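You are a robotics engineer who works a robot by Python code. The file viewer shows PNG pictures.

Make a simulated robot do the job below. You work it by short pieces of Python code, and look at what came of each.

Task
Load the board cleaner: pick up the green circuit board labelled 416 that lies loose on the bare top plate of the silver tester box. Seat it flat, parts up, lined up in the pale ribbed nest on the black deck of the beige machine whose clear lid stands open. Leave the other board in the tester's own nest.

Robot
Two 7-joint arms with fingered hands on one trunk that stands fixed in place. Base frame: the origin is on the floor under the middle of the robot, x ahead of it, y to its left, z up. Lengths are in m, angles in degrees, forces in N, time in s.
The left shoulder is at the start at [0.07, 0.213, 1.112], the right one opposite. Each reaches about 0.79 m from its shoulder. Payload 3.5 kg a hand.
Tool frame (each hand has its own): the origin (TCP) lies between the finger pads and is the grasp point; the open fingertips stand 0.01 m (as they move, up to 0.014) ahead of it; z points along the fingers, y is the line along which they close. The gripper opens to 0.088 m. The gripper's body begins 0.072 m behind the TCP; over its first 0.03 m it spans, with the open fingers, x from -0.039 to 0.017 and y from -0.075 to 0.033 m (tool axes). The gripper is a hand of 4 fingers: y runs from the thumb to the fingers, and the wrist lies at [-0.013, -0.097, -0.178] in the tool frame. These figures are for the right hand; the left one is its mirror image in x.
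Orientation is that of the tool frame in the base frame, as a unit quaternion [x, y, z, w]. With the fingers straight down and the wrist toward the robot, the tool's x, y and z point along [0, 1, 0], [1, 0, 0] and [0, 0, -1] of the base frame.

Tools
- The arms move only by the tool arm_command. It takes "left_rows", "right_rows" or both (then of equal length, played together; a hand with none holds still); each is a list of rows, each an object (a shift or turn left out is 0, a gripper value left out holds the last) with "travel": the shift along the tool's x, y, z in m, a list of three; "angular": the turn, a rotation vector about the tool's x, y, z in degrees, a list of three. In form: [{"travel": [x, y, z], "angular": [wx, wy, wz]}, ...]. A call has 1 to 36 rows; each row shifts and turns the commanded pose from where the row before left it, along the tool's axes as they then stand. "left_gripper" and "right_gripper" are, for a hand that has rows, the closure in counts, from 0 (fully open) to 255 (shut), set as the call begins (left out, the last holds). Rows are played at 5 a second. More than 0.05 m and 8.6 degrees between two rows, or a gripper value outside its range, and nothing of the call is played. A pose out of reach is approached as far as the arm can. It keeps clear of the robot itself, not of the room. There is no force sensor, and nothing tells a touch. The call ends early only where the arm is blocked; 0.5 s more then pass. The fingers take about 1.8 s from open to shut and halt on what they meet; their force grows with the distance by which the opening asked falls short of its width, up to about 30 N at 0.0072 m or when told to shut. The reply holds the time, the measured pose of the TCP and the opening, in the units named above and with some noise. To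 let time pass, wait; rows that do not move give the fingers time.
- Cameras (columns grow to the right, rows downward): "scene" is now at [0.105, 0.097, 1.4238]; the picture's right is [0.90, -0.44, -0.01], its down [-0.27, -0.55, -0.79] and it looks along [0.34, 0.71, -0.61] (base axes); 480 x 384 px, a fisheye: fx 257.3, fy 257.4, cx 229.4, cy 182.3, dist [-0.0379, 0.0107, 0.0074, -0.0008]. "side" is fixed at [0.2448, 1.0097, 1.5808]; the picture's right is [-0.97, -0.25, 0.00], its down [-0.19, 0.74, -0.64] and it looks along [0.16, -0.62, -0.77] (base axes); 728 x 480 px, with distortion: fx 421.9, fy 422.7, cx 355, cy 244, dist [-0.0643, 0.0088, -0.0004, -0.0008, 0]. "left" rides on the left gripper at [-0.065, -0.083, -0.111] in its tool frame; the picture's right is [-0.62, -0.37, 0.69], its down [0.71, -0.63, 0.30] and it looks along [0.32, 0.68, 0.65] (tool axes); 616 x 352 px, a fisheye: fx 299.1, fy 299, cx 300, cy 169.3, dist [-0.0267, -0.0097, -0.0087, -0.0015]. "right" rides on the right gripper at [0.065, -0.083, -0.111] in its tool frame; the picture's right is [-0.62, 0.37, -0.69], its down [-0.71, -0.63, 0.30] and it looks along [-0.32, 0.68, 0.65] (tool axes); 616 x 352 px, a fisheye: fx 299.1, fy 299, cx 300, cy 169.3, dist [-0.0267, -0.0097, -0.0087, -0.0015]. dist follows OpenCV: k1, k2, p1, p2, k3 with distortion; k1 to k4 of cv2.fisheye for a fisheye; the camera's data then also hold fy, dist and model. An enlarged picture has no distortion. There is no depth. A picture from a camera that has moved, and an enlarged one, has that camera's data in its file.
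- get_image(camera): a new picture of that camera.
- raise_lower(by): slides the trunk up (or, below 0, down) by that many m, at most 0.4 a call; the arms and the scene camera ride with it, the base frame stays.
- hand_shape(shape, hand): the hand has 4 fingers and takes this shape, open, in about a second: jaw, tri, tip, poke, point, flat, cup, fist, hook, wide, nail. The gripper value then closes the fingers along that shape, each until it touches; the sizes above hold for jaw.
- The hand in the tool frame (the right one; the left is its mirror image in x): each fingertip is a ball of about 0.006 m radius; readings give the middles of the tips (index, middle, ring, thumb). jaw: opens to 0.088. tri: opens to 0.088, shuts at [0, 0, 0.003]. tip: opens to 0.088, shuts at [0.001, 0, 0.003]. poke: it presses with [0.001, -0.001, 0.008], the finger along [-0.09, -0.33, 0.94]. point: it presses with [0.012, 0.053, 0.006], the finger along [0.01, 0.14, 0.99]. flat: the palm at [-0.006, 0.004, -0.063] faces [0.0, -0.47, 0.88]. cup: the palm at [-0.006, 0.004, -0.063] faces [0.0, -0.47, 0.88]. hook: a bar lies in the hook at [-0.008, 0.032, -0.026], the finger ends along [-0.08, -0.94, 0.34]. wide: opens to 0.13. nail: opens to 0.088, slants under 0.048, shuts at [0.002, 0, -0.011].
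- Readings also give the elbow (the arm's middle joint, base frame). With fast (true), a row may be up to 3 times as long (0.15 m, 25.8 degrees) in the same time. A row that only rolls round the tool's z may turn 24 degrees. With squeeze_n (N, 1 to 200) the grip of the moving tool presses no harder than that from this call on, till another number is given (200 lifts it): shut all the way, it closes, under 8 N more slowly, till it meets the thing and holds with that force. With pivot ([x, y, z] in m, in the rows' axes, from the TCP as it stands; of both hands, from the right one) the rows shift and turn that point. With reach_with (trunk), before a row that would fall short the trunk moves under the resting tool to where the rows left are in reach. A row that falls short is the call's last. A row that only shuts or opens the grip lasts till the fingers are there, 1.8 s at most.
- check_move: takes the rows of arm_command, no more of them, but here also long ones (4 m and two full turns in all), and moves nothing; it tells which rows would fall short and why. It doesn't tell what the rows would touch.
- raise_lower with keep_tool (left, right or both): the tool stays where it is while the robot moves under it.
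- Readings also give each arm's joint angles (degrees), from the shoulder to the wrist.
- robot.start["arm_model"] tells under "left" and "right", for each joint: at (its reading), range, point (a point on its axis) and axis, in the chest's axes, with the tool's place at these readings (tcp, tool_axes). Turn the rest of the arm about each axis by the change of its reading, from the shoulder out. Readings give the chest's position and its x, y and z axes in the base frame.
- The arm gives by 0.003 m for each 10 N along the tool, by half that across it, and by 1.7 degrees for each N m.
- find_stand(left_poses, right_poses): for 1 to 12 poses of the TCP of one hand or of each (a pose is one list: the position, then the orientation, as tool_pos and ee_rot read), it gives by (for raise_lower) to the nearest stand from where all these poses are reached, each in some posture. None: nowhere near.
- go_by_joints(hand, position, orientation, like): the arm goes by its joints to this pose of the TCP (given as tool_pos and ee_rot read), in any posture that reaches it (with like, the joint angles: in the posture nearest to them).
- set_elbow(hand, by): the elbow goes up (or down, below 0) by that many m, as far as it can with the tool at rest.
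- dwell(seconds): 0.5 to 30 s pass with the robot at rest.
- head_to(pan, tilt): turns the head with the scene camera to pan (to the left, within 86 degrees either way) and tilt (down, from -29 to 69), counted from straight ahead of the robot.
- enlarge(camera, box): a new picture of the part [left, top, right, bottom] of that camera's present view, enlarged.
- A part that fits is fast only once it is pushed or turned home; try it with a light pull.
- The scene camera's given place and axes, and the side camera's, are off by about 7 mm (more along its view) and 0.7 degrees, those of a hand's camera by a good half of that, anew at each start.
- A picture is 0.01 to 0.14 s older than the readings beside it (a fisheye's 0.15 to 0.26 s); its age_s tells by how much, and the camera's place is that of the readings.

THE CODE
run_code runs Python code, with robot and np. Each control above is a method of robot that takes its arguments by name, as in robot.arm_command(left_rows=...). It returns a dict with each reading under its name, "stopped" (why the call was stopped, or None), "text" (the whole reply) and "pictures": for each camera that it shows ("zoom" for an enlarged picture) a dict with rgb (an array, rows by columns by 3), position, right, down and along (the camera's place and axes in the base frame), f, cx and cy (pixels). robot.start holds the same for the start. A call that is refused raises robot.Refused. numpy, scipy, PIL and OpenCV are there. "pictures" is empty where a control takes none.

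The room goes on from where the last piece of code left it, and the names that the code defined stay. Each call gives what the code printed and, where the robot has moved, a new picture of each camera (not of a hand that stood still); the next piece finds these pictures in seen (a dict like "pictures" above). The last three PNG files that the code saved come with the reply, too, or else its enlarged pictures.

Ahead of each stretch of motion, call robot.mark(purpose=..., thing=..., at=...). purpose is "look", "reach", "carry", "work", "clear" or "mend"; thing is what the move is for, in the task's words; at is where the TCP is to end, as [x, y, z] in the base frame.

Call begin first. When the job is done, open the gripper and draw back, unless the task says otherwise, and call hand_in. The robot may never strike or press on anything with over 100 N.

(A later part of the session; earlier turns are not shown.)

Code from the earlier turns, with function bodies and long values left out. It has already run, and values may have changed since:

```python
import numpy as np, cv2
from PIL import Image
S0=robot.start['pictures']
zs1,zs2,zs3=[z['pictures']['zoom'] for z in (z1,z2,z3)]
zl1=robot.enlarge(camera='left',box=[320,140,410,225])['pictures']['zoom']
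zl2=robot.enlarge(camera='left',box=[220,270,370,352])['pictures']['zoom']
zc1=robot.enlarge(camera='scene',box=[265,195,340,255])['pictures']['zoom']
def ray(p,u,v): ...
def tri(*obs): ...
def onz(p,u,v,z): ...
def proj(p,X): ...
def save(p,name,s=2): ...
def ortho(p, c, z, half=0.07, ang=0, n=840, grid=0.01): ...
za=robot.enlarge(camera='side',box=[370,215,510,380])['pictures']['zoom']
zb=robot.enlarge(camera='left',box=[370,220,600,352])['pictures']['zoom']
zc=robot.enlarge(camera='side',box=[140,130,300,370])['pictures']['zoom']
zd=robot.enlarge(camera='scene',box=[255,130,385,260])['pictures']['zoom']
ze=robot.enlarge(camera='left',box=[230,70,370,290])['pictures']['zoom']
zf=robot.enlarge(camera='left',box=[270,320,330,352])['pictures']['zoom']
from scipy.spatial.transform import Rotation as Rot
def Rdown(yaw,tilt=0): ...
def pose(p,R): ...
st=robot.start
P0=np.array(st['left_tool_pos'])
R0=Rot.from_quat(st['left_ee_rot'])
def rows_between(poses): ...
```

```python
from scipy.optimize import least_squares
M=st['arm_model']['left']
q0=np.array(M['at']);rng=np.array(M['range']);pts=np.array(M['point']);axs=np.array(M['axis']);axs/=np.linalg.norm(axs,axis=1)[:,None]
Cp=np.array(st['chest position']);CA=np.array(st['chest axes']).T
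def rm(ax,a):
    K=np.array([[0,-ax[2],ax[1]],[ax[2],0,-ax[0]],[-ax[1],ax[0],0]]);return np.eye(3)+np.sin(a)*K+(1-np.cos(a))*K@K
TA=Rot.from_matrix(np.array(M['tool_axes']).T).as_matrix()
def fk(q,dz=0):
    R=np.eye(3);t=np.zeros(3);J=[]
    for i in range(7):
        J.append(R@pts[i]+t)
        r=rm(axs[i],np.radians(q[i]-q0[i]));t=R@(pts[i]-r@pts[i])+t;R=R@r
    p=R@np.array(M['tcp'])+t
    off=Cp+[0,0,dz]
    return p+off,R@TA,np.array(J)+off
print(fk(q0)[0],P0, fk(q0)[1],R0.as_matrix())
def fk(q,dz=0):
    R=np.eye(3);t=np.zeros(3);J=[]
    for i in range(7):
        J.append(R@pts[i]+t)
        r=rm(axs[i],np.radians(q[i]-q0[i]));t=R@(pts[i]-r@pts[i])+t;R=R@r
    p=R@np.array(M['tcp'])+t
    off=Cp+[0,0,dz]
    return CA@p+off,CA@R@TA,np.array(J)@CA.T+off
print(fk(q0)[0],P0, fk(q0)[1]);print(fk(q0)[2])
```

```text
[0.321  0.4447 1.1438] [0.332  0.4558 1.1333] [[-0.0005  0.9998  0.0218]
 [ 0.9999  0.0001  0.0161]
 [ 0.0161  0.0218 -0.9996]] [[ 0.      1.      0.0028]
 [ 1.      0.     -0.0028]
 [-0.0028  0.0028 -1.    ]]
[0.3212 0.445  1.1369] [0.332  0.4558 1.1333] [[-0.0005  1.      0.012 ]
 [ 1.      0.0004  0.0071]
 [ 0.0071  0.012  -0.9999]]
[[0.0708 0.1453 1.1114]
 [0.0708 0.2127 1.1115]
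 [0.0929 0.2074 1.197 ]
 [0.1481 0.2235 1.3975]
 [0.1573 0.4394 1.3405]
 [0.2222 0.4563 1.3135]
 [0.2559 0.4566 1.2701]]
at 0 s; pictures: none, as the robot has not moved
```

```python
def fk(q,dz=0):
    R=np.eye(3);t=np.zeros(3);J=[]
    for i in range(7):
        J.append(R@pts[i]+t)
        r=rm(axs[i],np.radians(q[i]-q0[i]));t=R@(pts[i]-r@pts[i])+t;R=R@r
    p=R@np.array(M['tcp'])+t
    off=Cp+[0,0,dz]
    return CA@(CA@p+off),CA@CA@R@TA,(np.array(J)@CA.T+off)@CA.T
print(fk(q0)[0])
rs=np.random.RandomState(0)
def ik(p,R,dz=0,seeds=None,margin=4,n=8):
    Rm=R.as_matrix();out=[]
    lo=rng[:,0]+margin;hi=rng[:,1]-margin
    def f(q):
        a,b,_=fk(q,dz);return np.r_[(a-p)*1000,Rot.from_matrix(Rm.T@b).as_rotvec(degrees=True)*3, 0.3*((q-rng.mean(1))/(rng[:,1]-rng[:,0])*2)**4]
    if seeds is None: seeds=[q0]+[rs.uniform(lo,hi) for _ in range(n)]
    for s in seeds:
        r=least_squares(f,np.clip(s,lo+.01,hi-.01),bounds=(lo,hi),max_nfev=60)
        e=np.linalg.norm(r.fun[:6]);out.append((e,r.x,r.cost))
    out.sort(key=lambda t:t[2]);return out
def Rg(yaw,tx=0,ty=0): return Rdown(yaw)*Rot.from_rotvec([0,np.radians(ty),0])*Rot.from_rotvec([np.radians(tx),0,0])
import time;t=time.time()
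pk=np.array([0.312,0.74,0.862]);pl=np.array([0.60,0.492,0.778])
for nm,y1,y2 in (('A',-48.5,45),('B',41.5,135)):
  for ty in (-25,0,25):
    for dz in (0,-0.1,-0.2):
        a=ik(pk,Rg(y1,0,ty),dz,n=4)[0];b=ik(pl,Rg(y2,0,ty),dz,n=4)[0]
        print(nm,ty,dz,'pick',round(a[0],1),a[1].round(),'place',round(b[0],1),b[1].round())
print(time.time()-t)
```

```text
[0.3323 0.4553 1.1296]
A -25 0 pick 68.5 [  91.   73.   23.   11.   -0.  -99. -108.] place 0.0 [ 93.  65.  56.  75.  21.  12. -26.]
A -25 -0.1 pick 67.9 [ 119.   71.   -1.   11.    0. -107. -104.] place 0.0 [102.  71.  69.  80.  41.  13. -30.]
A -25 -0.2 pick 78.3 [ 143.   66.  -21.   14.    0. -111.  -99.] place 0.0 [124.  68.  60.  79.  54.   7. -27.]
A 0 0 pick 23.0 [  87.   77.   34.   11.   -0.  -92. -121.] place 0.0 [110.  21. -10.  71.  11.  -2.  19.]
A 0 -0.1 pick 22.2 [ 124.   74.    1.   11.    0. -100. -116.] place 0.0 [120.  45.  33.  72.  50.   6. -18.]
A 0 -0.2 pick 32.4 [ 146.   68.  -18.   11.    0. -106. -111.] place 0.0 [133.   7. -35.  78.  -7. -21.  28.]
A 25 0 pick 0.0 [110.  88.   8.  26. -49. -71. -97.] place 0.0 [ 98.  10.  -7.  52.  35. -19.   7.]
A 25 -0.1 pick 0.0 [138.  85.  -6.  14. -58. -88. -80.] place 0.0 [113.   3. -24.  65.  21. -27.  15.]
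A 25 -0.2 pick 0.0 [ 157.   77.  -14.   11.  -43. -100.  -86.] place 0.0 [122.  -2. -35.  67.   9. -37.  17.]
B -25 0 pick 0.0 [ 63. 105.  90.  60.  23. -34. -61.] place 0.0 [ 84.   4. -24.  31.  37. -57. 109.]
B -25 -0.1 pick 0.0 [ -3. 118. 102.  58. -43. -36.  -1.] place 0.0 [100.   3. -19.  43.  48. -55.  96.]
B -25 -0.2 pick 0.0 [ 12. 126. 114.  58. -16. -53. -15.] place 0.0 [113.  -5. -43.  56.   7. -64. 121.]
B 0 0 pick 0.0 [125.  48. -72.  73. -50.   4.   2.] place 23.3 [ 81.  15. -30.  11.   0. -82. 120.]
B 0 -0.1 pick 0.0 [138.  41. -84.  72. -55.  -7.   5.] place 13.3 [ 90.  15. -34.  11.   0. -93. 115.]
B 0 -0.2 pick 0.0 [149.  38. -91.  63. -61. -20.  13.] place 13.9 [ 100.   15.  -38.   11.    0. -100.  110.]
B 25 0 pick 0.0 [109.  28. -71.  87. -33.  15.   5.] place 68.8 [ 82.  18. -23.  11.   0. -89. 106.]
B 25 -0.1 pick 0.0 [121.  24. -84.  88. -41.   5.   2.] place 60.0 [ 92.  18. -28.  11.   0. -99. 101.]
B 25 -0.2 pick 0.0 [132.  21. -92.  81. -47.  -8.   1.] place 61.2 [ 101.   17.  -34.   11.    0. -107.   97.]
56.694164514541626
at 0 s; pictures: none, as the robot has not moved
```

```python
for ty in (15,20,25,30,35):
    Rp=Rg(-48.5,0,ty);Rq=Rg(45,0,ty)
    fs=robot.find_stand(left_poses=[pose(pk,Rp),pose(pl,Rq)])['text']
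    r=robot.check_move(left_rows=rows_between([(P0,R0),(pk+[0,0,0.08],Rp),(pk,Rp),(pk+[0,0,0.05],Rp),((0.50,0.56,0.90),Rg(20,0,ty)),(pl+[0,0,0.04],Rq),(pl,Rq)]))
    print(ty,fs,r['text'],'\n')
print(r.keys())
```

```text
15 by: None left hand would fall short: row 1, 2, 3 (row 1: the arm is stretched; short by 0.006 m and 1.0 degrees; another posture of the arm reaches the last pose; with reach_with the robot looks for a place from which the rows are in reach)
left fingertips at the last pose, as now bent (base frame): [[0.636, 0.522, 0.774], [0.627, 0.532, 0.777], [0.618, 0.541, 0.784], [0.563, 0.455, 0.776]] 

20 by: None every row is in reach
left fingertips at the last pose, as now bent (base frame): [[0.636, 0.522, 0.774], [0.627, 0.532, 0.778], [0.619, 0.541, 0.785], [0.563, 0.455, 0.776]] 

25 by: None every row is in reach
left fingertips at the last pose, as now bent (base frame): [[0.636, 0.522, 0.774], [0.627, 0.532, 0.779], [0.619, 0.54, 0.787], [0.563, 0.455, 0.776]] 

30 by: -0.1 every row is in reach
left fingertips at the last pose, as now bent (base frame): [[0.636, 0.523, 0.773], [0.628, 0.532, 0.779], [0.62, 0.54, 0.789], [0.563, 0.455, 0.776]] 

35 by: -0.1 every row is in reach
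left fingertips at the last pose, as now bent (base frame): [[0.635, 0.523, 0.773], [0.628, 0.532, 0.78], [0.621, 0.539, 0.791], [0.563, 0.455, 0.777]] 

dict_keys(['stopped', 'text', 'every row is in reach', 'left fingertips at the last pose, as now bent (base frame)', 'pictures'])
at 0 s; pictures: scene, side
```

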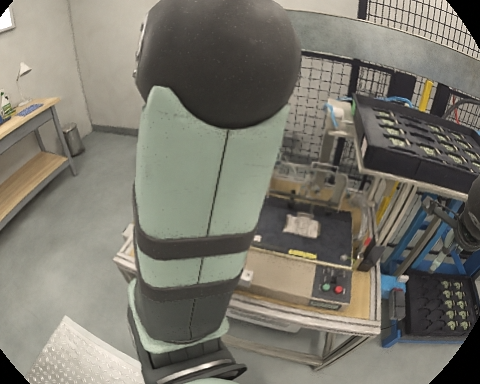

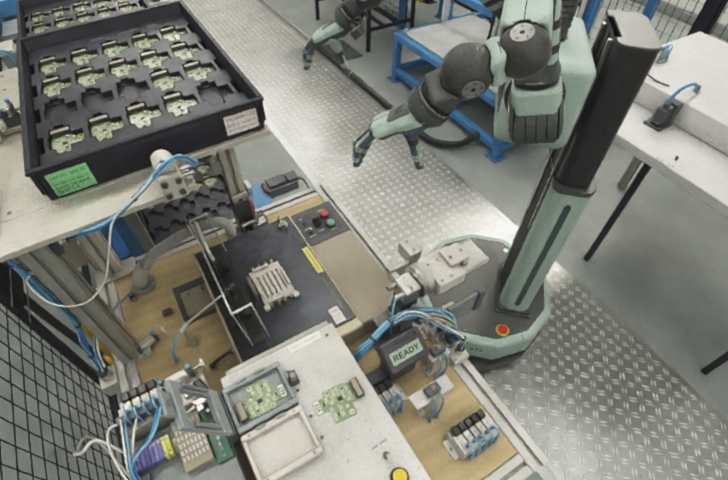

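```python
from scipy.spatial.transform import Slerp
from scipy.interpolate import PchipInterpolator, CubicSpline
cmd=[P0.copy(),R0]
LOG=[]
def meas(r): return np.array(r['left_tool_pos']),Rot.from_quat(r['left_ee_rot'])
def plan(way,n=None,vmax=0.035,wmax=6.5,ease=True):
    # way: list of (p,R) after the present commanded pose; smooth path through them
    W=[tuple(cmd)]+[(np.array(p,float),R) for p,R in way]
    d=[max(np.linalg.norm(b[0]-a[0])/vmax,(a[1].inv()*b[1]).magnitude()*57.3/wmax,1e-3) for a,b in zip(W[:-1],W[1:])]
    s=np.r_[0,np.cumsum(d)]
    f=PchipInterpolator(s,np.array([w[0] for w in W])) if len(W)>2 else (lambda t:W[0][0]+np.outer(t/s[-1],W[1][0]-W[0][0]))
    sl=Slerp(s,Rot.concatenate([w[1] for w in W]))
    if n is None: n=int(np.ceil(s[-1]*1.25))+1
    u=np.linspace(0,1,n+1)
    if ease:
        a=0.2;v=np.minimum(1,np.minimum((u[:-1]+.5/n)/a,(1-u[:-1]-.5/n)/a));u=np.r_[0,np.cumsum(v)]/v.sum()
    t=np.clip(u*s[-1],0,s[-1])
    return list(zip(f(t),[sl(x) for x in t]))
def go(way,grip=None,n=None,vmax=0.035,wmax=6.5,ease=True,**kw):
    ps=plan(way,n,vmax,wmax,ease);rows=rows_between(ps)
    if grip is not None: kw['left_gripper']=int(grip)
    r=robot.arm_command(left_rows=rows,**kw)
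    cmd[0],cmd[1]=ps[-1]
    p,R=meas(r);LOG.append(r)
    print('rows',len(rows),'stopped',r['stopped'],'pos',p,'err mm',(1000*(p-cmd[0])).round(1),'rot err',(cmd[1].inv()*R).as_rotvec(degrees=True).round(2),'w',r['left_width'])
    return r
TY=30
Rp=Rg(-48.5,0,TY)
pre=pk-0.075*Rp.apply([0,0,1])
print(pre)
print('clamp',*tri((S0['side'],247,207),(S0['left'],383,70),(S0['scene'],367,243)))
ps=plan([(pre,Rp)])
c=robot.check_move(left_rows=rows_between(ps));print(len(ps),c['text'])
robot.mark(purpose='reach',thing='green circuit board 416',at=[float(v) for v in pre])
r=robot.hand_shape(shape='tip',hand='left');print(r['text'])
if 'every row is in reach' in c['text']:
    r=go([(pre,Rp)],grip=100);print(r['text'])
```

```text
[0.2839 0.7152 0.927 ]
clamp [0.7219 0.3207 0.7952] [np.float64(7.8), np.float64(4.8), np.float64(3.0)]
14 every row is in reach
left fingertips at the last pose, as now bent (base frame): [[0.312, 0.674, 0.922], [0.322, 0.682, 0.929], [0.33, 0.689, 0.938], [0.25, 0.751, 0.926]]
clock: 0.9
left_tool_pos: [0.3317, 0.4557, 1.1331]
left_ee_rot: [0.707, 0.707, 0.0, 0.002]
left_width: 0.0882
left_shape: tip
left_fingertips: [[-0.0002, 0.049, 0.0024], [0.0072, -0.0029, -0.0343], [0.0214, -0.0074, -0.0411], [-0.0003, -0.0496, 0.001]]
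left_joint angles: [165.5, -3.4, -83.7, 114.5, -68.9, -32.3, -25.4]
left_elbow: [0.1471, 0.2209, 1.3994]
right_tool_pos: [0.557, 0.092, 1.0857]
right_ee_rot: [0.705, 0.71, 0.002, 0.003]
right_width: 0.0877
right_shape: jaw
right_fingertips: [[0.005, 0.0491, 0.0022], [-0.009, 0.049, 0.0034], [-0.0223, 0.0504, -0.0001], [0.0, -0.0505, 0.0011]]
right_joint angles: [134.4, -12.2, 67.8, 64.4, 70.5, -15.9, -11.9]
right_elbow: [0.2796, -0.1244, 1.2985]
trunk travel left (down, up): [-0.675, 0.165]
chest position: [0.0113, 0.0094, 1.1142]
chest axes: [[1.0, -0.0001, -0.0098], [0.0, 1.0, -0.0089], [0.0098, 0.0089, 0.9999]]
head pan, tilt: [64.2, 37.2]
rows 13 stopped None pos [0.2825 0.7152 0.928 ] err mm [-1.4  0.   1. ] rot err [-0.35 -0.65  0.  ] w 0.0531
clock: 4.0
left_tool_pos: [0.2825, 0.7152, 0.928]
left_ee_rot: [0.905, 0.342, 0.238, -0.087]
left_width: 0.0531
left_shape: tip
left_fingertips: [[-0.0004, 0.0331, 0.003], [0.0076, -0.0032, -0.0402], [0.0218, -0.0059, -0.0465], [0.0004, -0.0331, 0.0029]]
left_joint angles: [170.1, 76.4, -85.2, 33.9, -86.0, -40.0, -71.9]
left_elbow: [0.0837, 0.5067, 1.1532]
right_tool_pos: [0.5572, 0.0918, 1.0858]
right_ee_rot: [0.705, 0.71, 0.002, 0.002]
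right_width: 0.0877
right_shape: jaw
right_fingertips: [[0.005, 0.0491, 0.0022], [-0.009, 0.049, 0.0034], [-0.0223, 0.0504, -0.0001], [0.0, -0.0505, 0.0011]]
right_joint angles: [134.3, -11.8, 67.9, 64.8, 70.4, -15.8, -11.8]
right_elbow: [0.2803, -0.1264, 1.3028]
left joints allow a turn about the tool's z of: [0.0, -350.0]
trunk travel left (down, up): [-0.675, 0.165]
chest position: [0.0094, 0.0118, 1.1143]
chest axes: [[1.0, -0.0002, -0.0094], [0.0001, 0.9999, -0.0102], [0.0094, 0.0102, 0.9999]]
head pan, tilt: [64.2, 37.2]
at 4 s; pictures: scene, left, side
```

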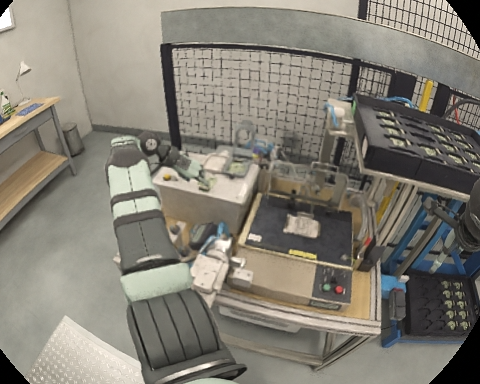

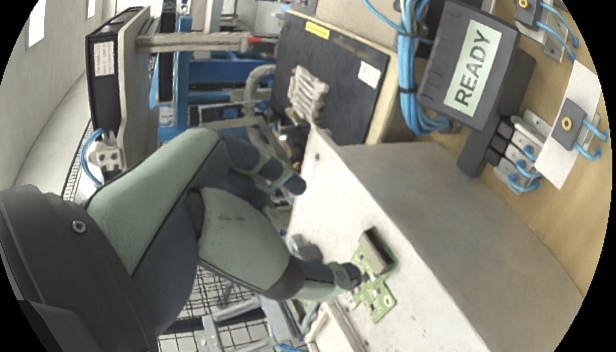

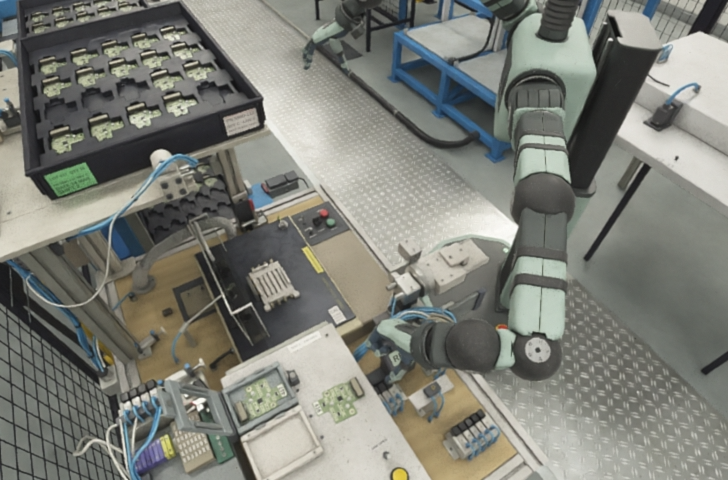

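```python
r1=r
def Z(cam,box):
    rr=robot.enlarge(camera=cam,box=box);p=rr['pictures']['zoom'];return p
L1=Z('left',[325,215,425,330]);C1=Z('scene',[165,150,245,215]);D1=Z('side',[300,325,420,430])
print(L1['position'],seen['left']['position'],C1['position'])
```

```text
[0.1453 0.7043 0.9927] [0.1453 0.7043 0.9927] [0.1041 0.0985 1.4238]
at 4 s; pictures: 038_zoom.png, 039_zoom.png, 040_zoom.png
```

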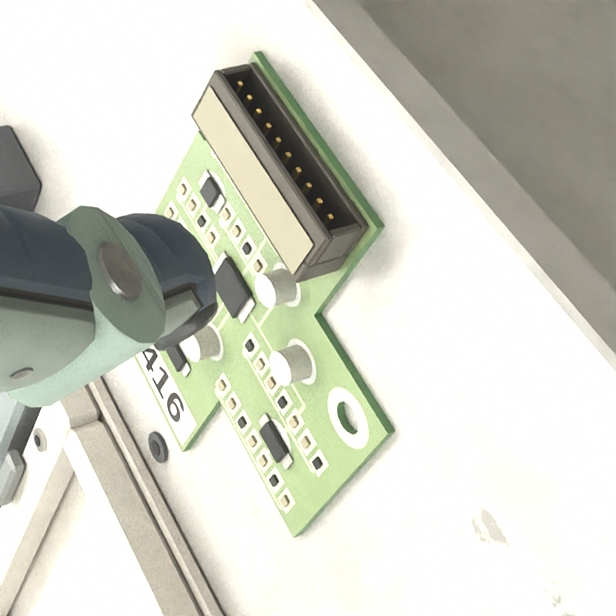

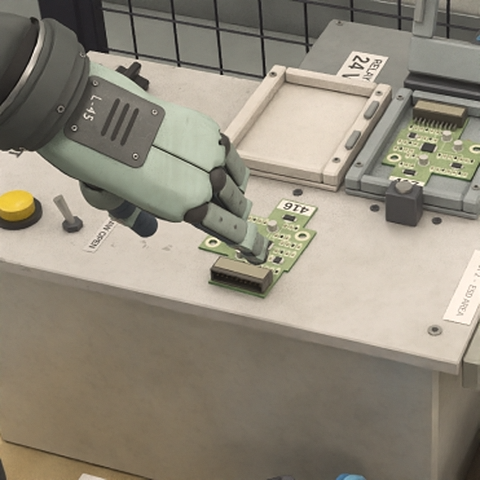

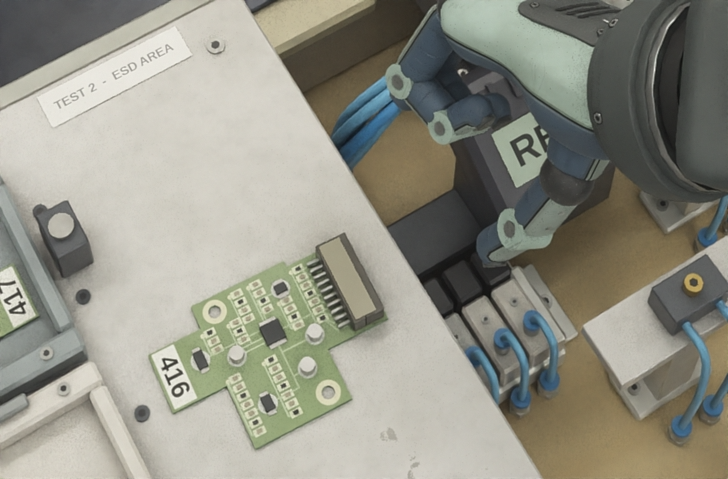

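```python
def tips(r):
    p,R=meas(r);return p+R.apply(np.array(r['left_fingertips']))
def overlay(p,Xs,rad=0.006,s=2,col=(255,0,0)):
    im=np.array(Image.fromarray(p['rgb']).resize((p['rgb'].shape[1]*s,p['rgb'].shape[0]*s),Image.LANCZOS))
    for X in Xs:
        d=X-p['position'];d/=np.linalg.norm(d);a=np.cross(d,[0.3,0.2,1]);a/=np.linalg.norm(a);b=np.cross(d,a)
        t=np.linspace(0,2*np.pi,40)[:,None]
        uv=(proj(p,X+rad*(np.cos(t)*a+np.sin(t)*b))+.5)*s-.5
        cv2.polylines(im,[np.round(uv).astype(np.int32)],True,col,1,cv2.LINE_AA)
    return im
L1t=Z('left',[255,150,325,220]);L1u=Z('left',[310,240,380,310]);C1b=Z('scene',[170,160,225,200])
T1=tips(r1);print(T1)
Image.fromarray(np.hstack([overlay(L1t,T1[[0]],s=1),overlay(L1u,T1[[3]],s=1)])).save('a.png')
Image.fromarray(overlay(D1,T1)).save('b.png')
Image.fromarray(overlay(C1b,T1)).save('c.png')
```

```text
[[0.3052 0.6911 0.9254]
 [0.2704 0.7091 0.9667]
 [0.2756 0.7173 0.9792]
 [0.262  0.7412 0.9255]]
at 4 s; pictures: a.png, b.png, c.png
```

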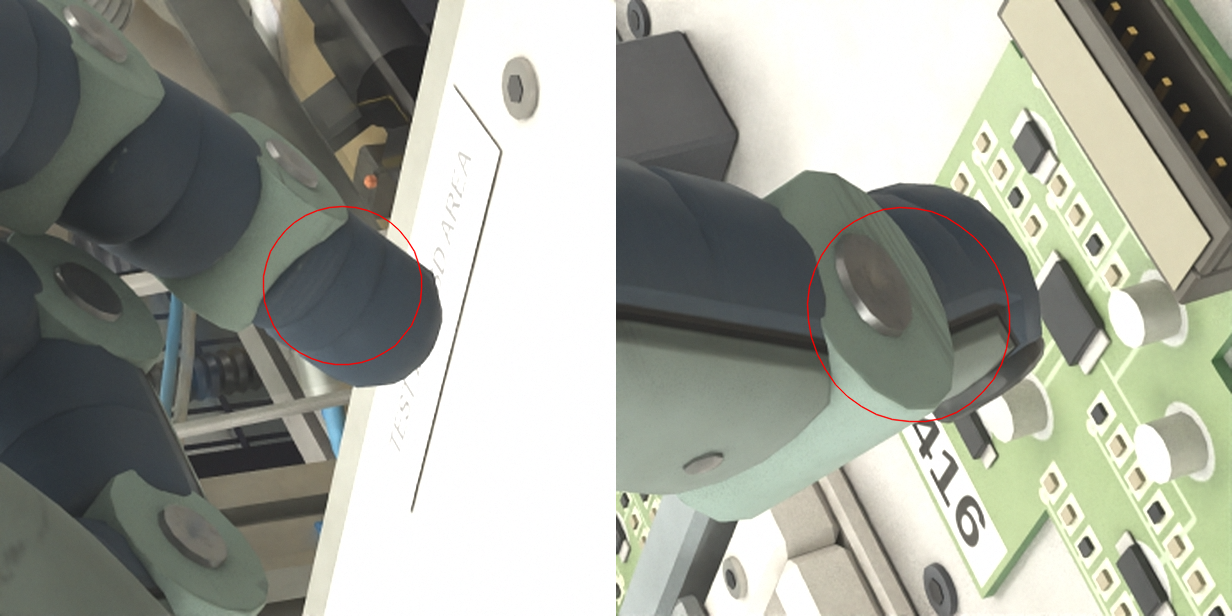

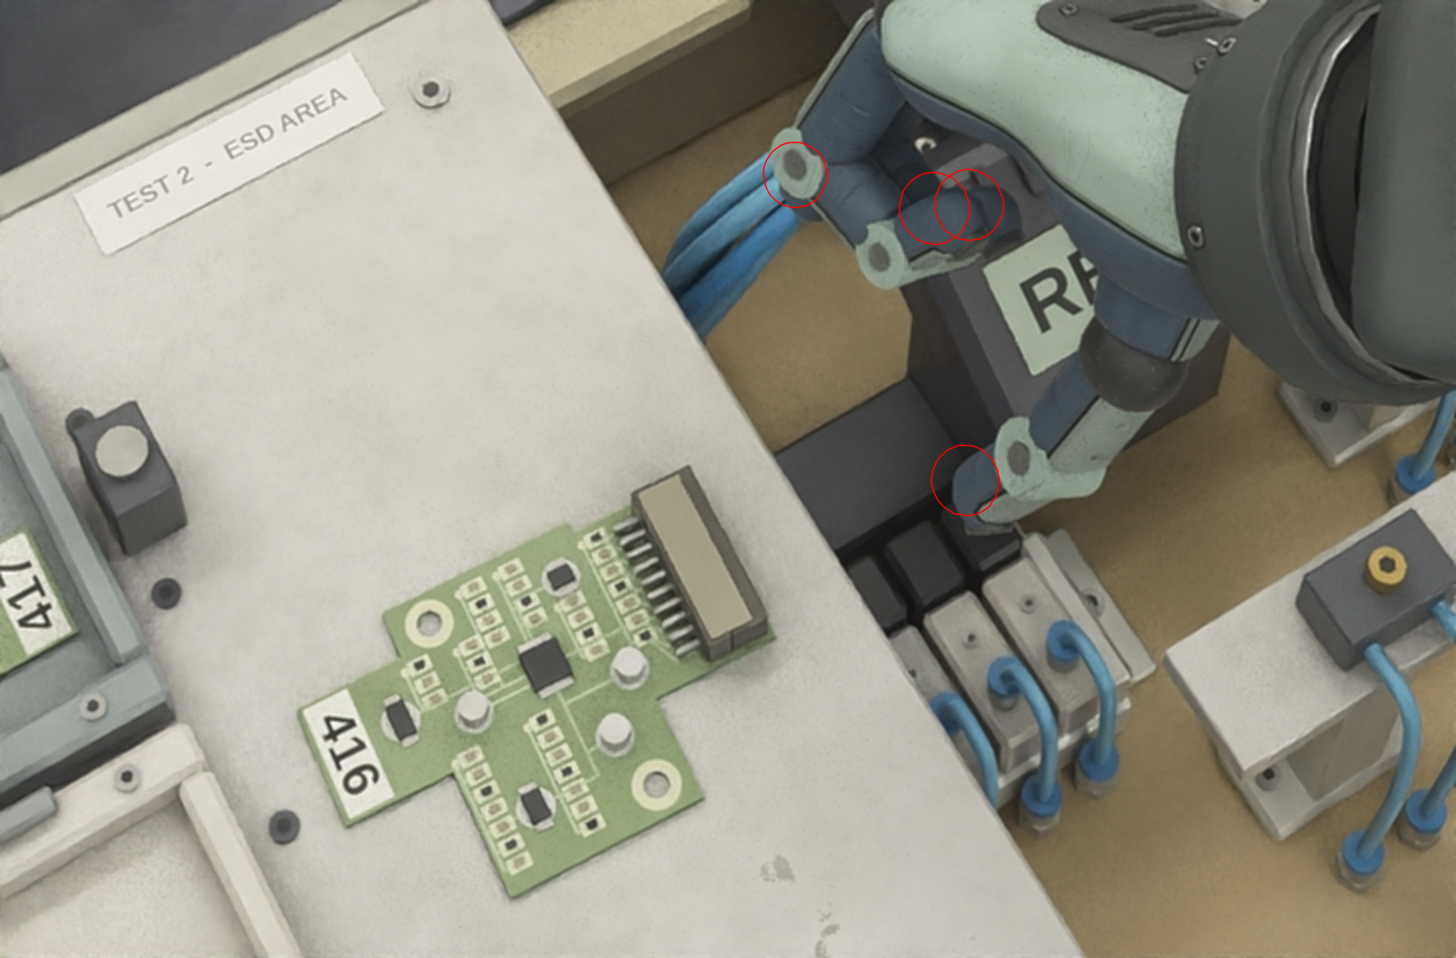

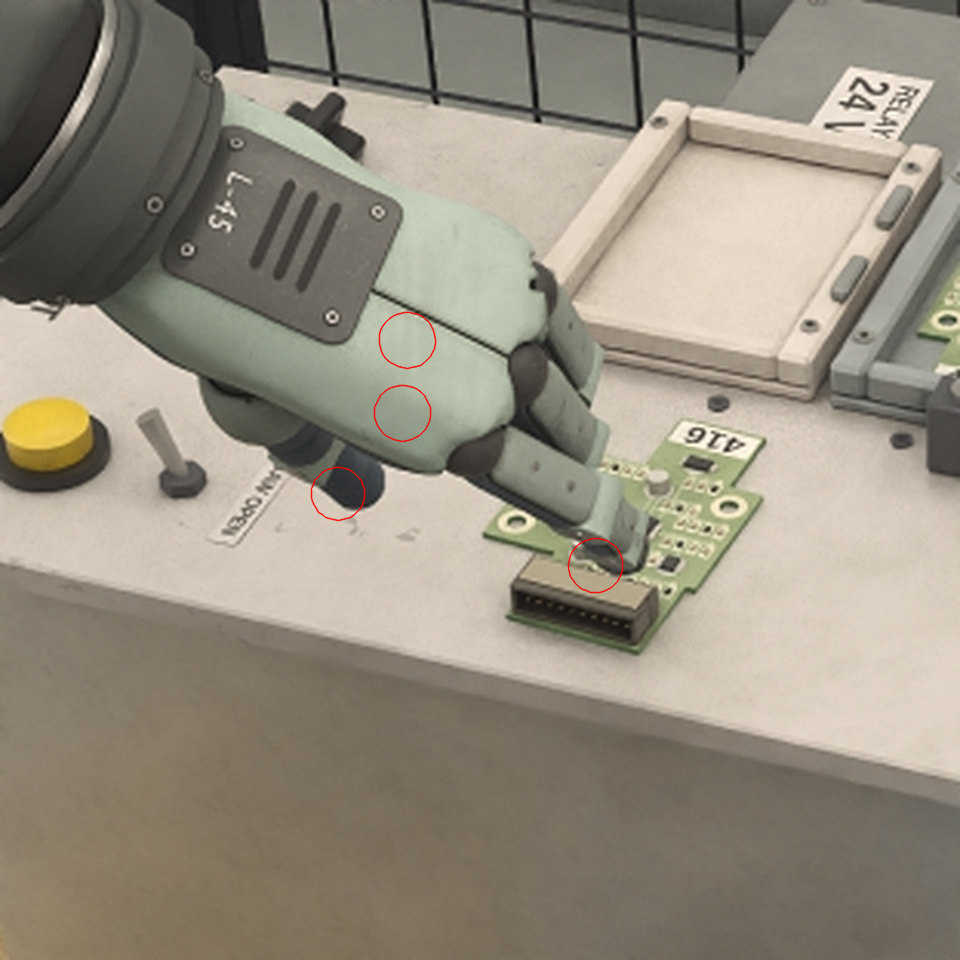

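```python
L1n=Z('left',[275,55,345,130]);C1n=Z('scene',[275,200,330,245]);L1r=Z('left',[420,0,616,150])
```

```text
at 4 s; pictures: 044_zoom.png, 045_zoom.png, 046_zoom.png
```

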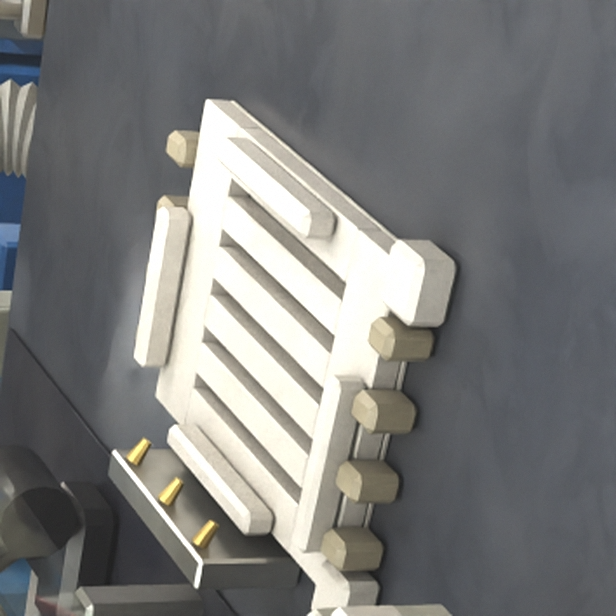

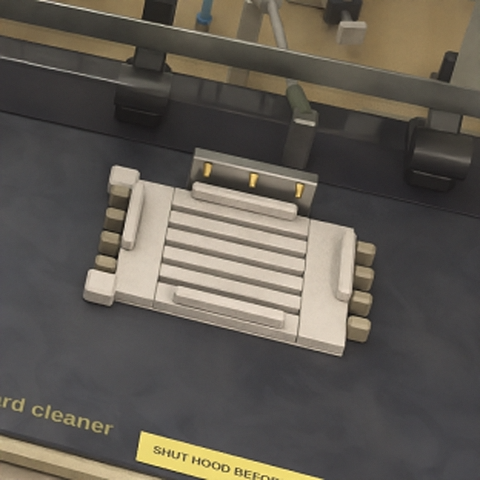

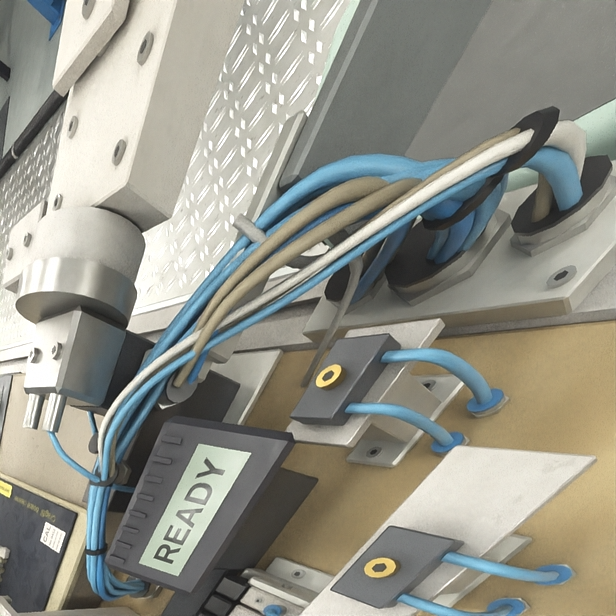

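```python
for p in (zs1,zs2,zs3,za,zc,D1): p['cam']='side'
for p in (zl1,zl2,zb,ze,zf,L1,L1t,L1u,L1n,L1r): p['cam']='left'
for p in (zc1,zd,C1,C1b,C1n): p['cam']='scene'
h=lambda u,v:(u/2-.25,v/2-.25)
OBS={
'hole2':[(L1,348,418),(zs1,405,306),(zl2,327,610),(C1b,*h(515,521))],
'hole1':[(zs1,257,201),(zl2,313,460),(zf,267,438),(C1b,*h(729,506))],
'B':[(L1,296,535),(zs1,310,380),(zl2,274,584)],
'C':[(L1,388,432),(zs1,437,315),(C1b,*h(484,535))],
'D':[(L1,315,316),(zs1,407,250)],
'E':[(L1,377,225),(zs1,484,209),(C1b,*h(507,616))],
'F':[(L1,255,52),(zf,488,582),(C1b,*h(638,650))],
'lab_b':[(L1,183,449),(zs1,205,334),(zl2,257,495),(zf,142,514)],
'lab_a':[(zs1,171,260),(zf,170,387),(zl2,268,437)],
'sh':[(zs1,228,193),(zf,248,387)],
't1':[(L1,194,117),(zs1,396,121)],'t2':[(L1,208,88),(zs1,419,107)],'t3':[(L1,314,244),(zs1,469,200)],'t4':[(L1,296,277),(zs1,445,212)],
'scr':[(L1,158,446),(zs1,163,333),(zf,119,458),(zl2,245,468),(C1b,*h(718,402))],
'scr2':[(L1t,517,88),(D1,*h(431,90)),(C1,435,330)],
'pin1':[(zs2,223,200),(zl1,178,221),(zc1,275,181),(L1n,139,452),(C1n,299,190)],
'pin2':[(zs2,244,241),(zl1,169,288),(zc1,239,172),(L1n,171,491),(C1n,253,180)],
'pin3':[(zs2,266,282),(zl1,160,354),(zc1,203,163),(L1n,206,534),(C1n,207,170)],
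'FR':[(zs2,381,95),(zl1,430,131),(L1n,207,100),(C1n,342,348)],
'RR':[(zs2,207,168),(zl1,221,153),(L1n,156,396)],
'y1':[(L1r,329,376),(za,358,380),(zb,159,258)],
'y2':[(L1r,380,568),(D1,*h(1386,565)),(zb,88,296)],
'ps1':[(za,391,121),(zb,309,196)],'ps2':[(za,421,100),(zb,386,213)],
'bs1':[(za,265,76),(zb,225,45)],'bs2':[(za,287,100),(zb,225,76)],
'c1':[(za,256,180),(zb,139,118),(L1r,34,355)],'c2':[(za,278,208),(zb,139,149),(L1r,56,352)],
}
KN=[(T1[0],L1t,364,308,6),(T1[3],L1u,318,298,10),(T1[3],D1,*h(988,497),3),(T1[3],C1b,*h(356,481),2),(T1[0],C1b,*h(620,545),2)]
PRI={'side':(0.007,0.7),'scene':(0.007,0.7),'left':(0.004,0.4)}
CAMS=['side','scene','left']
def corr(p,off):
    o=off[p['cam']];A=np.stack([p['right'],p['down'],p['along']],1)
    A=Rot.from_matrix(A).as_matrix()
    B=A@Rot.from_rotvec(o[3:]).as_matrix();q=dict(p)
    q['position']=p['position']+A@o[:3];q['right'],q['down'],q['along']=B.T;return q
def bundle(OBS,KN,flat=()):
    names=list(OBS);X0=np.array([tri(*OBS[k])[0] for k in names])
    def unpack(x): return {c:x[6*i:6*i+6] for i,c in enumerate(CAMS)},x[18:].reshape(-1,3)
    def f(x,show=False):
        off,X=unpack(x);res=[];cc={}
        def C(p):
            if id(p) not in cc: cc[id(p)]=corr(p,off)
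            return cc[id(p)]
        for k,P in zip(names,X):
            e=[]
            for p,u,v in OBS[k]:
                d=np.linalg.norm(P-p['position']);sg=np.hypot(1.5,p['f']/d*0.0004)
                e.append((proj(C(p),P)[0]-[u,v]));res+=list(e[-1]/sg)
            if show: print(k,P,np.array(e).round(1).tolist())
        for P,p,u,v,s in KN:
            e=proj(C(p),P)[0]-[u,v];res+=list(e/s)
            if show: print('known',e.round(1))
        for c in CAMS: res+=list(off[c][:3]/PRI[c][0]*1.5)+list(off[c][3:]/np.radians(PRI[c][1])*1.5)
        for g in flat:
            zz=np.array([X[names.index(k)][2] for k in g]);res+=list((zz-zz.mean())/0.0003)
        return np.array(res)
    s=least_squares(f,np.r_[np.zeros(18),X0.ravel()],x_scale=0.001,loss='soft_l1')
    f(s.x,True);off,X=unpack(s.x)
    for c in CAMS: print(c,(off[c][:3]*1000).round(1),np.degrees(off[c][3:]).round(2))
    return off,dict(zip(names,X))
FL=[('hole2','hole1','B','C','D','E','F','lab_a','lab_b','sh'),('t1','t2','t3','t4'),('FR','RR'),('pin1','pin2','pin3')]
OFF,PT=bundle(OBS,KN,FL)
```

```text
hole2 [0.3132 0.7873 0.8629] [[-0.4, -1.5], [-0.3, 1.3], [-0.1, 2.3], [1.8, 0.1]]
hole1 [0.363  0.7685 0.8629] [[0.8, 0.2], [-1.4, -0.3], [-0.0, 0.0], [0.4, 0.8]]
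B [0.3336 0.8132 0.8629] [[-0.1, 0.4], [1.2, 0.2], [-0.0, -1.3]]
C [0.3038 0.787  0.8629] [[0.6, -0.4], [-0.2, -0.2], [-0.2, -1.3]]
D [0.3167 0.7717 0.863 ] [[0.6, -1.2], [-0.4, 1.0]]
E [0.2977 0.7542 0.8628] [[-0.4, -0.2], [0.5, 0.0], [-0.0, -0.9]]
F [0.3211 0.7276 0.8628] [[-1.3, -0.2], [0.0, 0.3], [-0.4, -0.2]]
lab_b [0.3666 0.8084 0.863 ] [[2.2, 0.9], [-0.1, -0.9], [-0.8, -1.5], [0.5, 0.1]]
lab_a [0.3825 0.7908 0.8627] [[0.3, -1.2], [-1.4, 0.3], [-0.2, 0.1]]
sh [0.3724 0.7686 0.863 ] [[-0.8, 0.6], [1.5, 0.1]]
t1 [0.3288 0.7379 0.8721] [[1.0, 1.4], [-0.2, -2.0]]
t2 [0.3231 0.7325 0.8721] [[0.4, 0.7], [-0.1, -0.7]]
t3 [0.302  0.7558 0.872 ] [[-0.1, 0.8], [0.1, -0.7]]
t4 [0.3078 0.7615 0.8721] [[-0.0, -1.2], [-0.1, 1.3]]
scr [0.3783 0.8112 0.8625] [[-0.1, 0.1], [0.1, 0.0], [-0.7, -0.3], [0.5, 0.5], [0.3, 0.6]]
scr2 [0.3962 0.6594 0.8612] [[-0.0, -0.7], [-0.1, 0.4], [-0.0, -0.3]]
pin1 [0.6266 0.5262 0.7828] [[-0.3, -0.1], [0.3, 0.8], [0.9, -0.6], [-0.5, -0.1], [-0.4, 0.7]]
pin2 [0.611  0.5418 0.7828] [[-0.1, -0.8], [0.2, -0.4], [0.1, 0.2], [0.2, 0.8], [-0.9, 0.3]]
pin3 [0.5955 0.5574 0.7828] [[-0.6, -0.6], [-0.0, 0.3], [-0.1, 1.1], [-0.2, 0.2], [-0.6, 0.0]]
FR [0.5921 0.4515 0.7666] [[0.3, -0.6], [-0.5, 1.3], [-0.3, -0.9], [0.8, -1.4]]
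RR [0.6463 0.5044 0.7668] [[0.1, 1.6], [1.1, -1.6], [0.5, 0.7]]
y1 [0.181  0.5918 0.7818] [[-0.2, -0.6], [-0.4, 0.9], [-0.2, -0.1]]
y2 [0.1806 0.6849 0.7961] [[-0.5, -1.5], [0.8, 1.7], [-1.9, -0.4]]
ps1 [0.1909 0.4276 0.8773] [[0.1, 0.0], [-0.0, -0.0]]
ps2 [0.1713 0.4014 0.8764] [[-0.1, 0.0], [0.0, 0.0]]
bs1 [0.2901 0.388  0.8545] [[0.5, 0.1], [-0.2, -0.4]]
bs2 [0.2706 0.4084 0.8553] [[-1.2, -0.2], [0.4, 0.8]]
c1 [0.2791 0.493  0.8607] [[-0.1, 0.3], [0.5, 0.1], [-0.4, 0.1]]
c2 [0.2597 0.513  0.8607] [[-0.5, -0.0], [-0.5, 0.1], [0.2, -0.4]]
known [3.9 1.8]
known [-9.6  4.8]
known [ 0.8 -3.8]
known [ 0.1 -0.5]
known [-2.1  2.7]
side [ 2.4 -4.1 -4.1] [-0.07 -0.49  0.37]
scene [-2.8  0.8  4.1] [-0.21 -0.15  0.38]
left [-1.5 -3.1 -7.2] [-0.28 -0.09  0.56]
at 4 s; pictures: none, as the robot has not moved
```

```python
cL1=corr(L1,OFF)
CT=np.array([onz(cL1,*uv,0.8721) for uv in [(192,118),(218,69),(328,235),(298,281)]]);print(CT)
cc=CT.mean(0);print('conn centre',cc,'len',np.linalg.norm(CT[0]-CT[3]),np.linalg.norm(CT[1]-CT[2]),'w',np.linalg.norm(CT[0]-CT[1]),np.linalg.norm(CT[2]-CT[3]))
ub=np.array([np.cos(np.radians(41.5)),np.sin(np.radians(41.5)),0]);vb=np.array([-ub[1],ub[0],0])
for k in ['E','F','D','C','B','sh','lab_a','lab_b','hole1','hole2']: print(k,((PT[k]-cc)@np.stack([ub,vb],1)*1000).round(1))
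zt=Rp.apply([0,0,1])
G=np.array([cc[0],cc[1],0.8683])-0.003*zt
pre2=G+np.array([0,0,0.02])-0.004*ub
print(G,pre2)
c=robot.check_move(left_rows=rows_between([tuple(cmd),(pre2,Rp),(G,Rp),(G+[0,0,0.04],Rp)]));print(c['text'])
if 'every row is in reach' in c['text']:
    robot.mark(purpose='reach',thing='green circuit board 416',at=[float(v) for v in G])
    r2=go([(pre2,Rp)],n=5);print(r2['left_joint angles'],r2['left_fingertips'])
    L2=Z('left',[270,160,390,300]);C2=Z('scene',[178,160,228,200]);D2=Z('side',[305,350,395,430])
```

```text
[[0.3297 0.7379 0.8721]
 [0.3192 0.729  0.8721]
 [0.298  0.7537 0.8721]
 [0.3075 0.7623 0.8721]]
conn centre [0.3136 0.7457 0.8721] len 0.032941556974876225 0.03256592595183314 w 0.013804708949059174 0.012800164633747108
E [-6.3 16.9]
F [ -6.4 -18.5]
D [19.6 17.4]
C [20.  37.5]
B [59.7 37.3]
sh [ 59.2 -21.8]
lab_a [ 81.5 -11.9]
lab_b [81.2 11.8]
hole1 [ 52.1 -15.7]
hole2 [27.3 31.4]
[0.3125 0.7447 0.8709] [0.3095 0.7421 0.8909]
every row is in reach
left fingertips at the last pose, as now bent (base frame): [[0.334, 0.718, 0.909], [0.299, 0.736, 0.95], [0.303, 0.743, 0.961], [0.29, 0.768, 0.909]]
rows 5 stopped None pos [0.3105 0.7401 0.8904] err mm [ 1.  -2.  -0.5] rot err [-0.29 -0.38 -0.13] w 0.0531
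[170.8, 86.9, -57.9, 26.0, -62.7, -64.2, -87.1] [[-0.0004, 0.0331, 0.003], [0.0076, -0.0032, -0.0402], [0.0218, -0.0059, -0.0465], [0.0004, -0.0331, 0.0029]]
at 6 s; pictures: scene, left, side, 049_zoom.png, 050_zoom.png, 051_zoom.png
```

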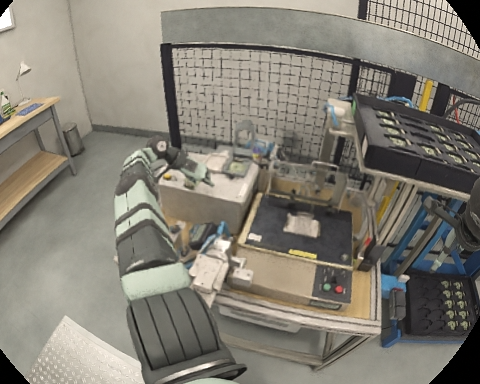

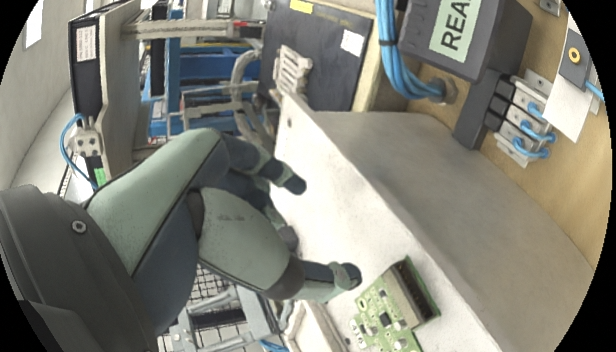

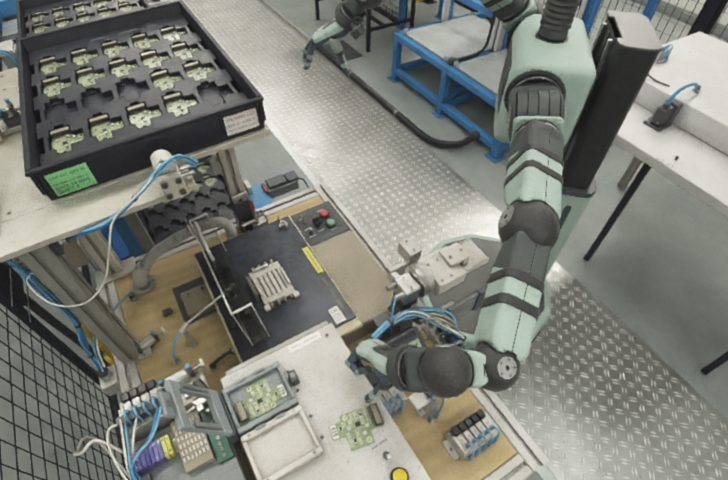

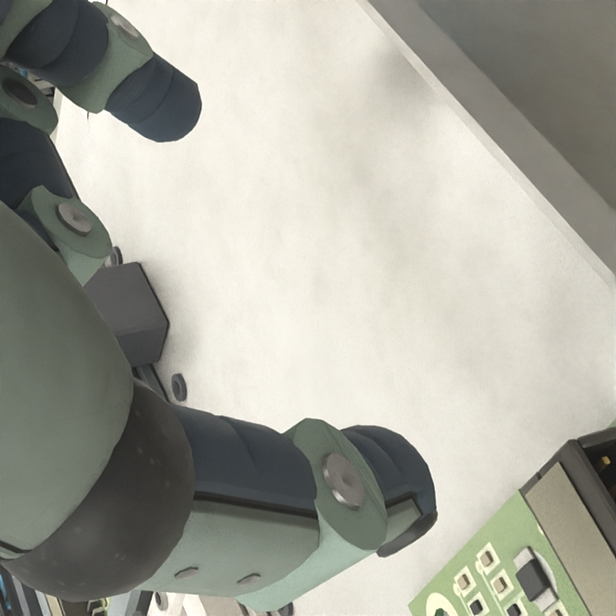

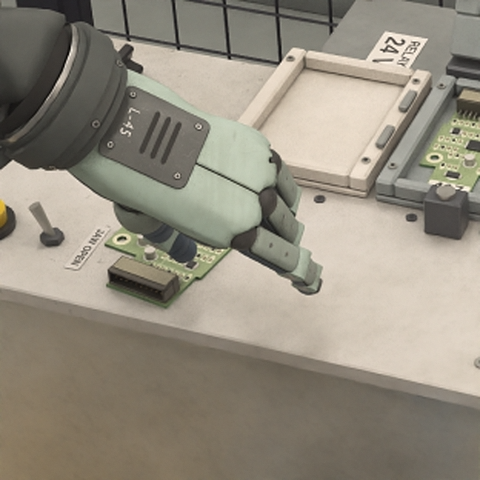

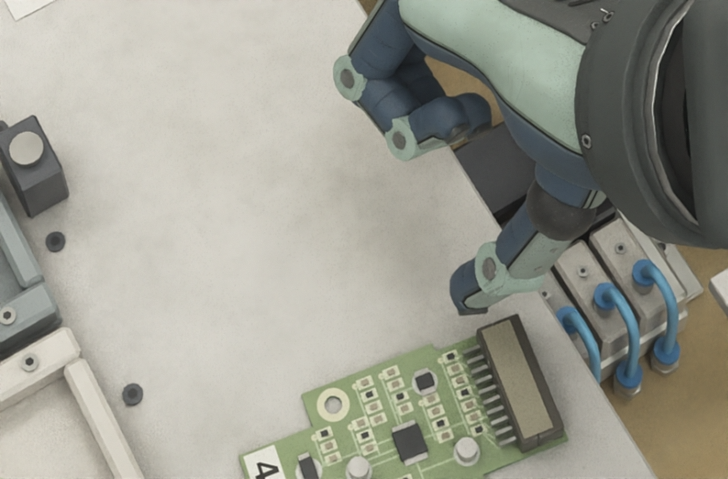

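```python
print(r2['text'])
D3=Z('side',[315,390,405,470]);L3=Z('left',[335,245,455,352]);D4=Z('side',[200,310,450,480])
```

```text
clock: 5.8
left_tool_pos: [0.3105, 0.7401, 0.8904]
left_ee_rot: [0.904, 0.343, 0.24, -0.088]
left_width: 0.0531
left_shape: tip
left_fingertips: [[-0.0004, 0.0331, 0.003], [0.0076, -0.0032, -0.0402], [0.0218, -0.0059, -0.0465], [0.0004, -0.0331, 0.0029]]
left_joint angles: [170.8, 86.9, -57.9, 26.0, -62.7, -64.2, -87.1]
left_elbow: [0.0839, 0.5076, 1.1011]
right_tool_pos: [0.5573, 0.0921, 1.0859]
right_ee_rot: [0.705, 0.71, 0.002, 0.003]
right_width: 0.0877
right_shape: jaw
right_fingertips: [[0.005, 0.0491, 0.0022], [-0.009, 0.049, 0.0034], [-0.0223, 0.0504, -0.0001], [0.0, -0.0505, 0.0011]]
right_joint angles: [134.5, -11.9, 67.9, 64.5, 70.5, -16.0, -12.0]
right_elbow: [0.2784, -0.1272, 1.3019]
left joints allow a turn about the tool's z of: [130.0, -20.0]
trunk travel left (down, up): [-0.675, 0.165]
chest position: [0.0105, 0.0115, 1.1129]
chest axes: [[1.0, -0.0001, -0.0096], [0.0, 0.9999, -0.0104], [0.0096, 0.0103, 0.9999]]
head pan, tilt: [64.2, 37.2]
at 6 s; pictures: 053_zoom.png, 054_zoom.png, 055_zoom.png
```

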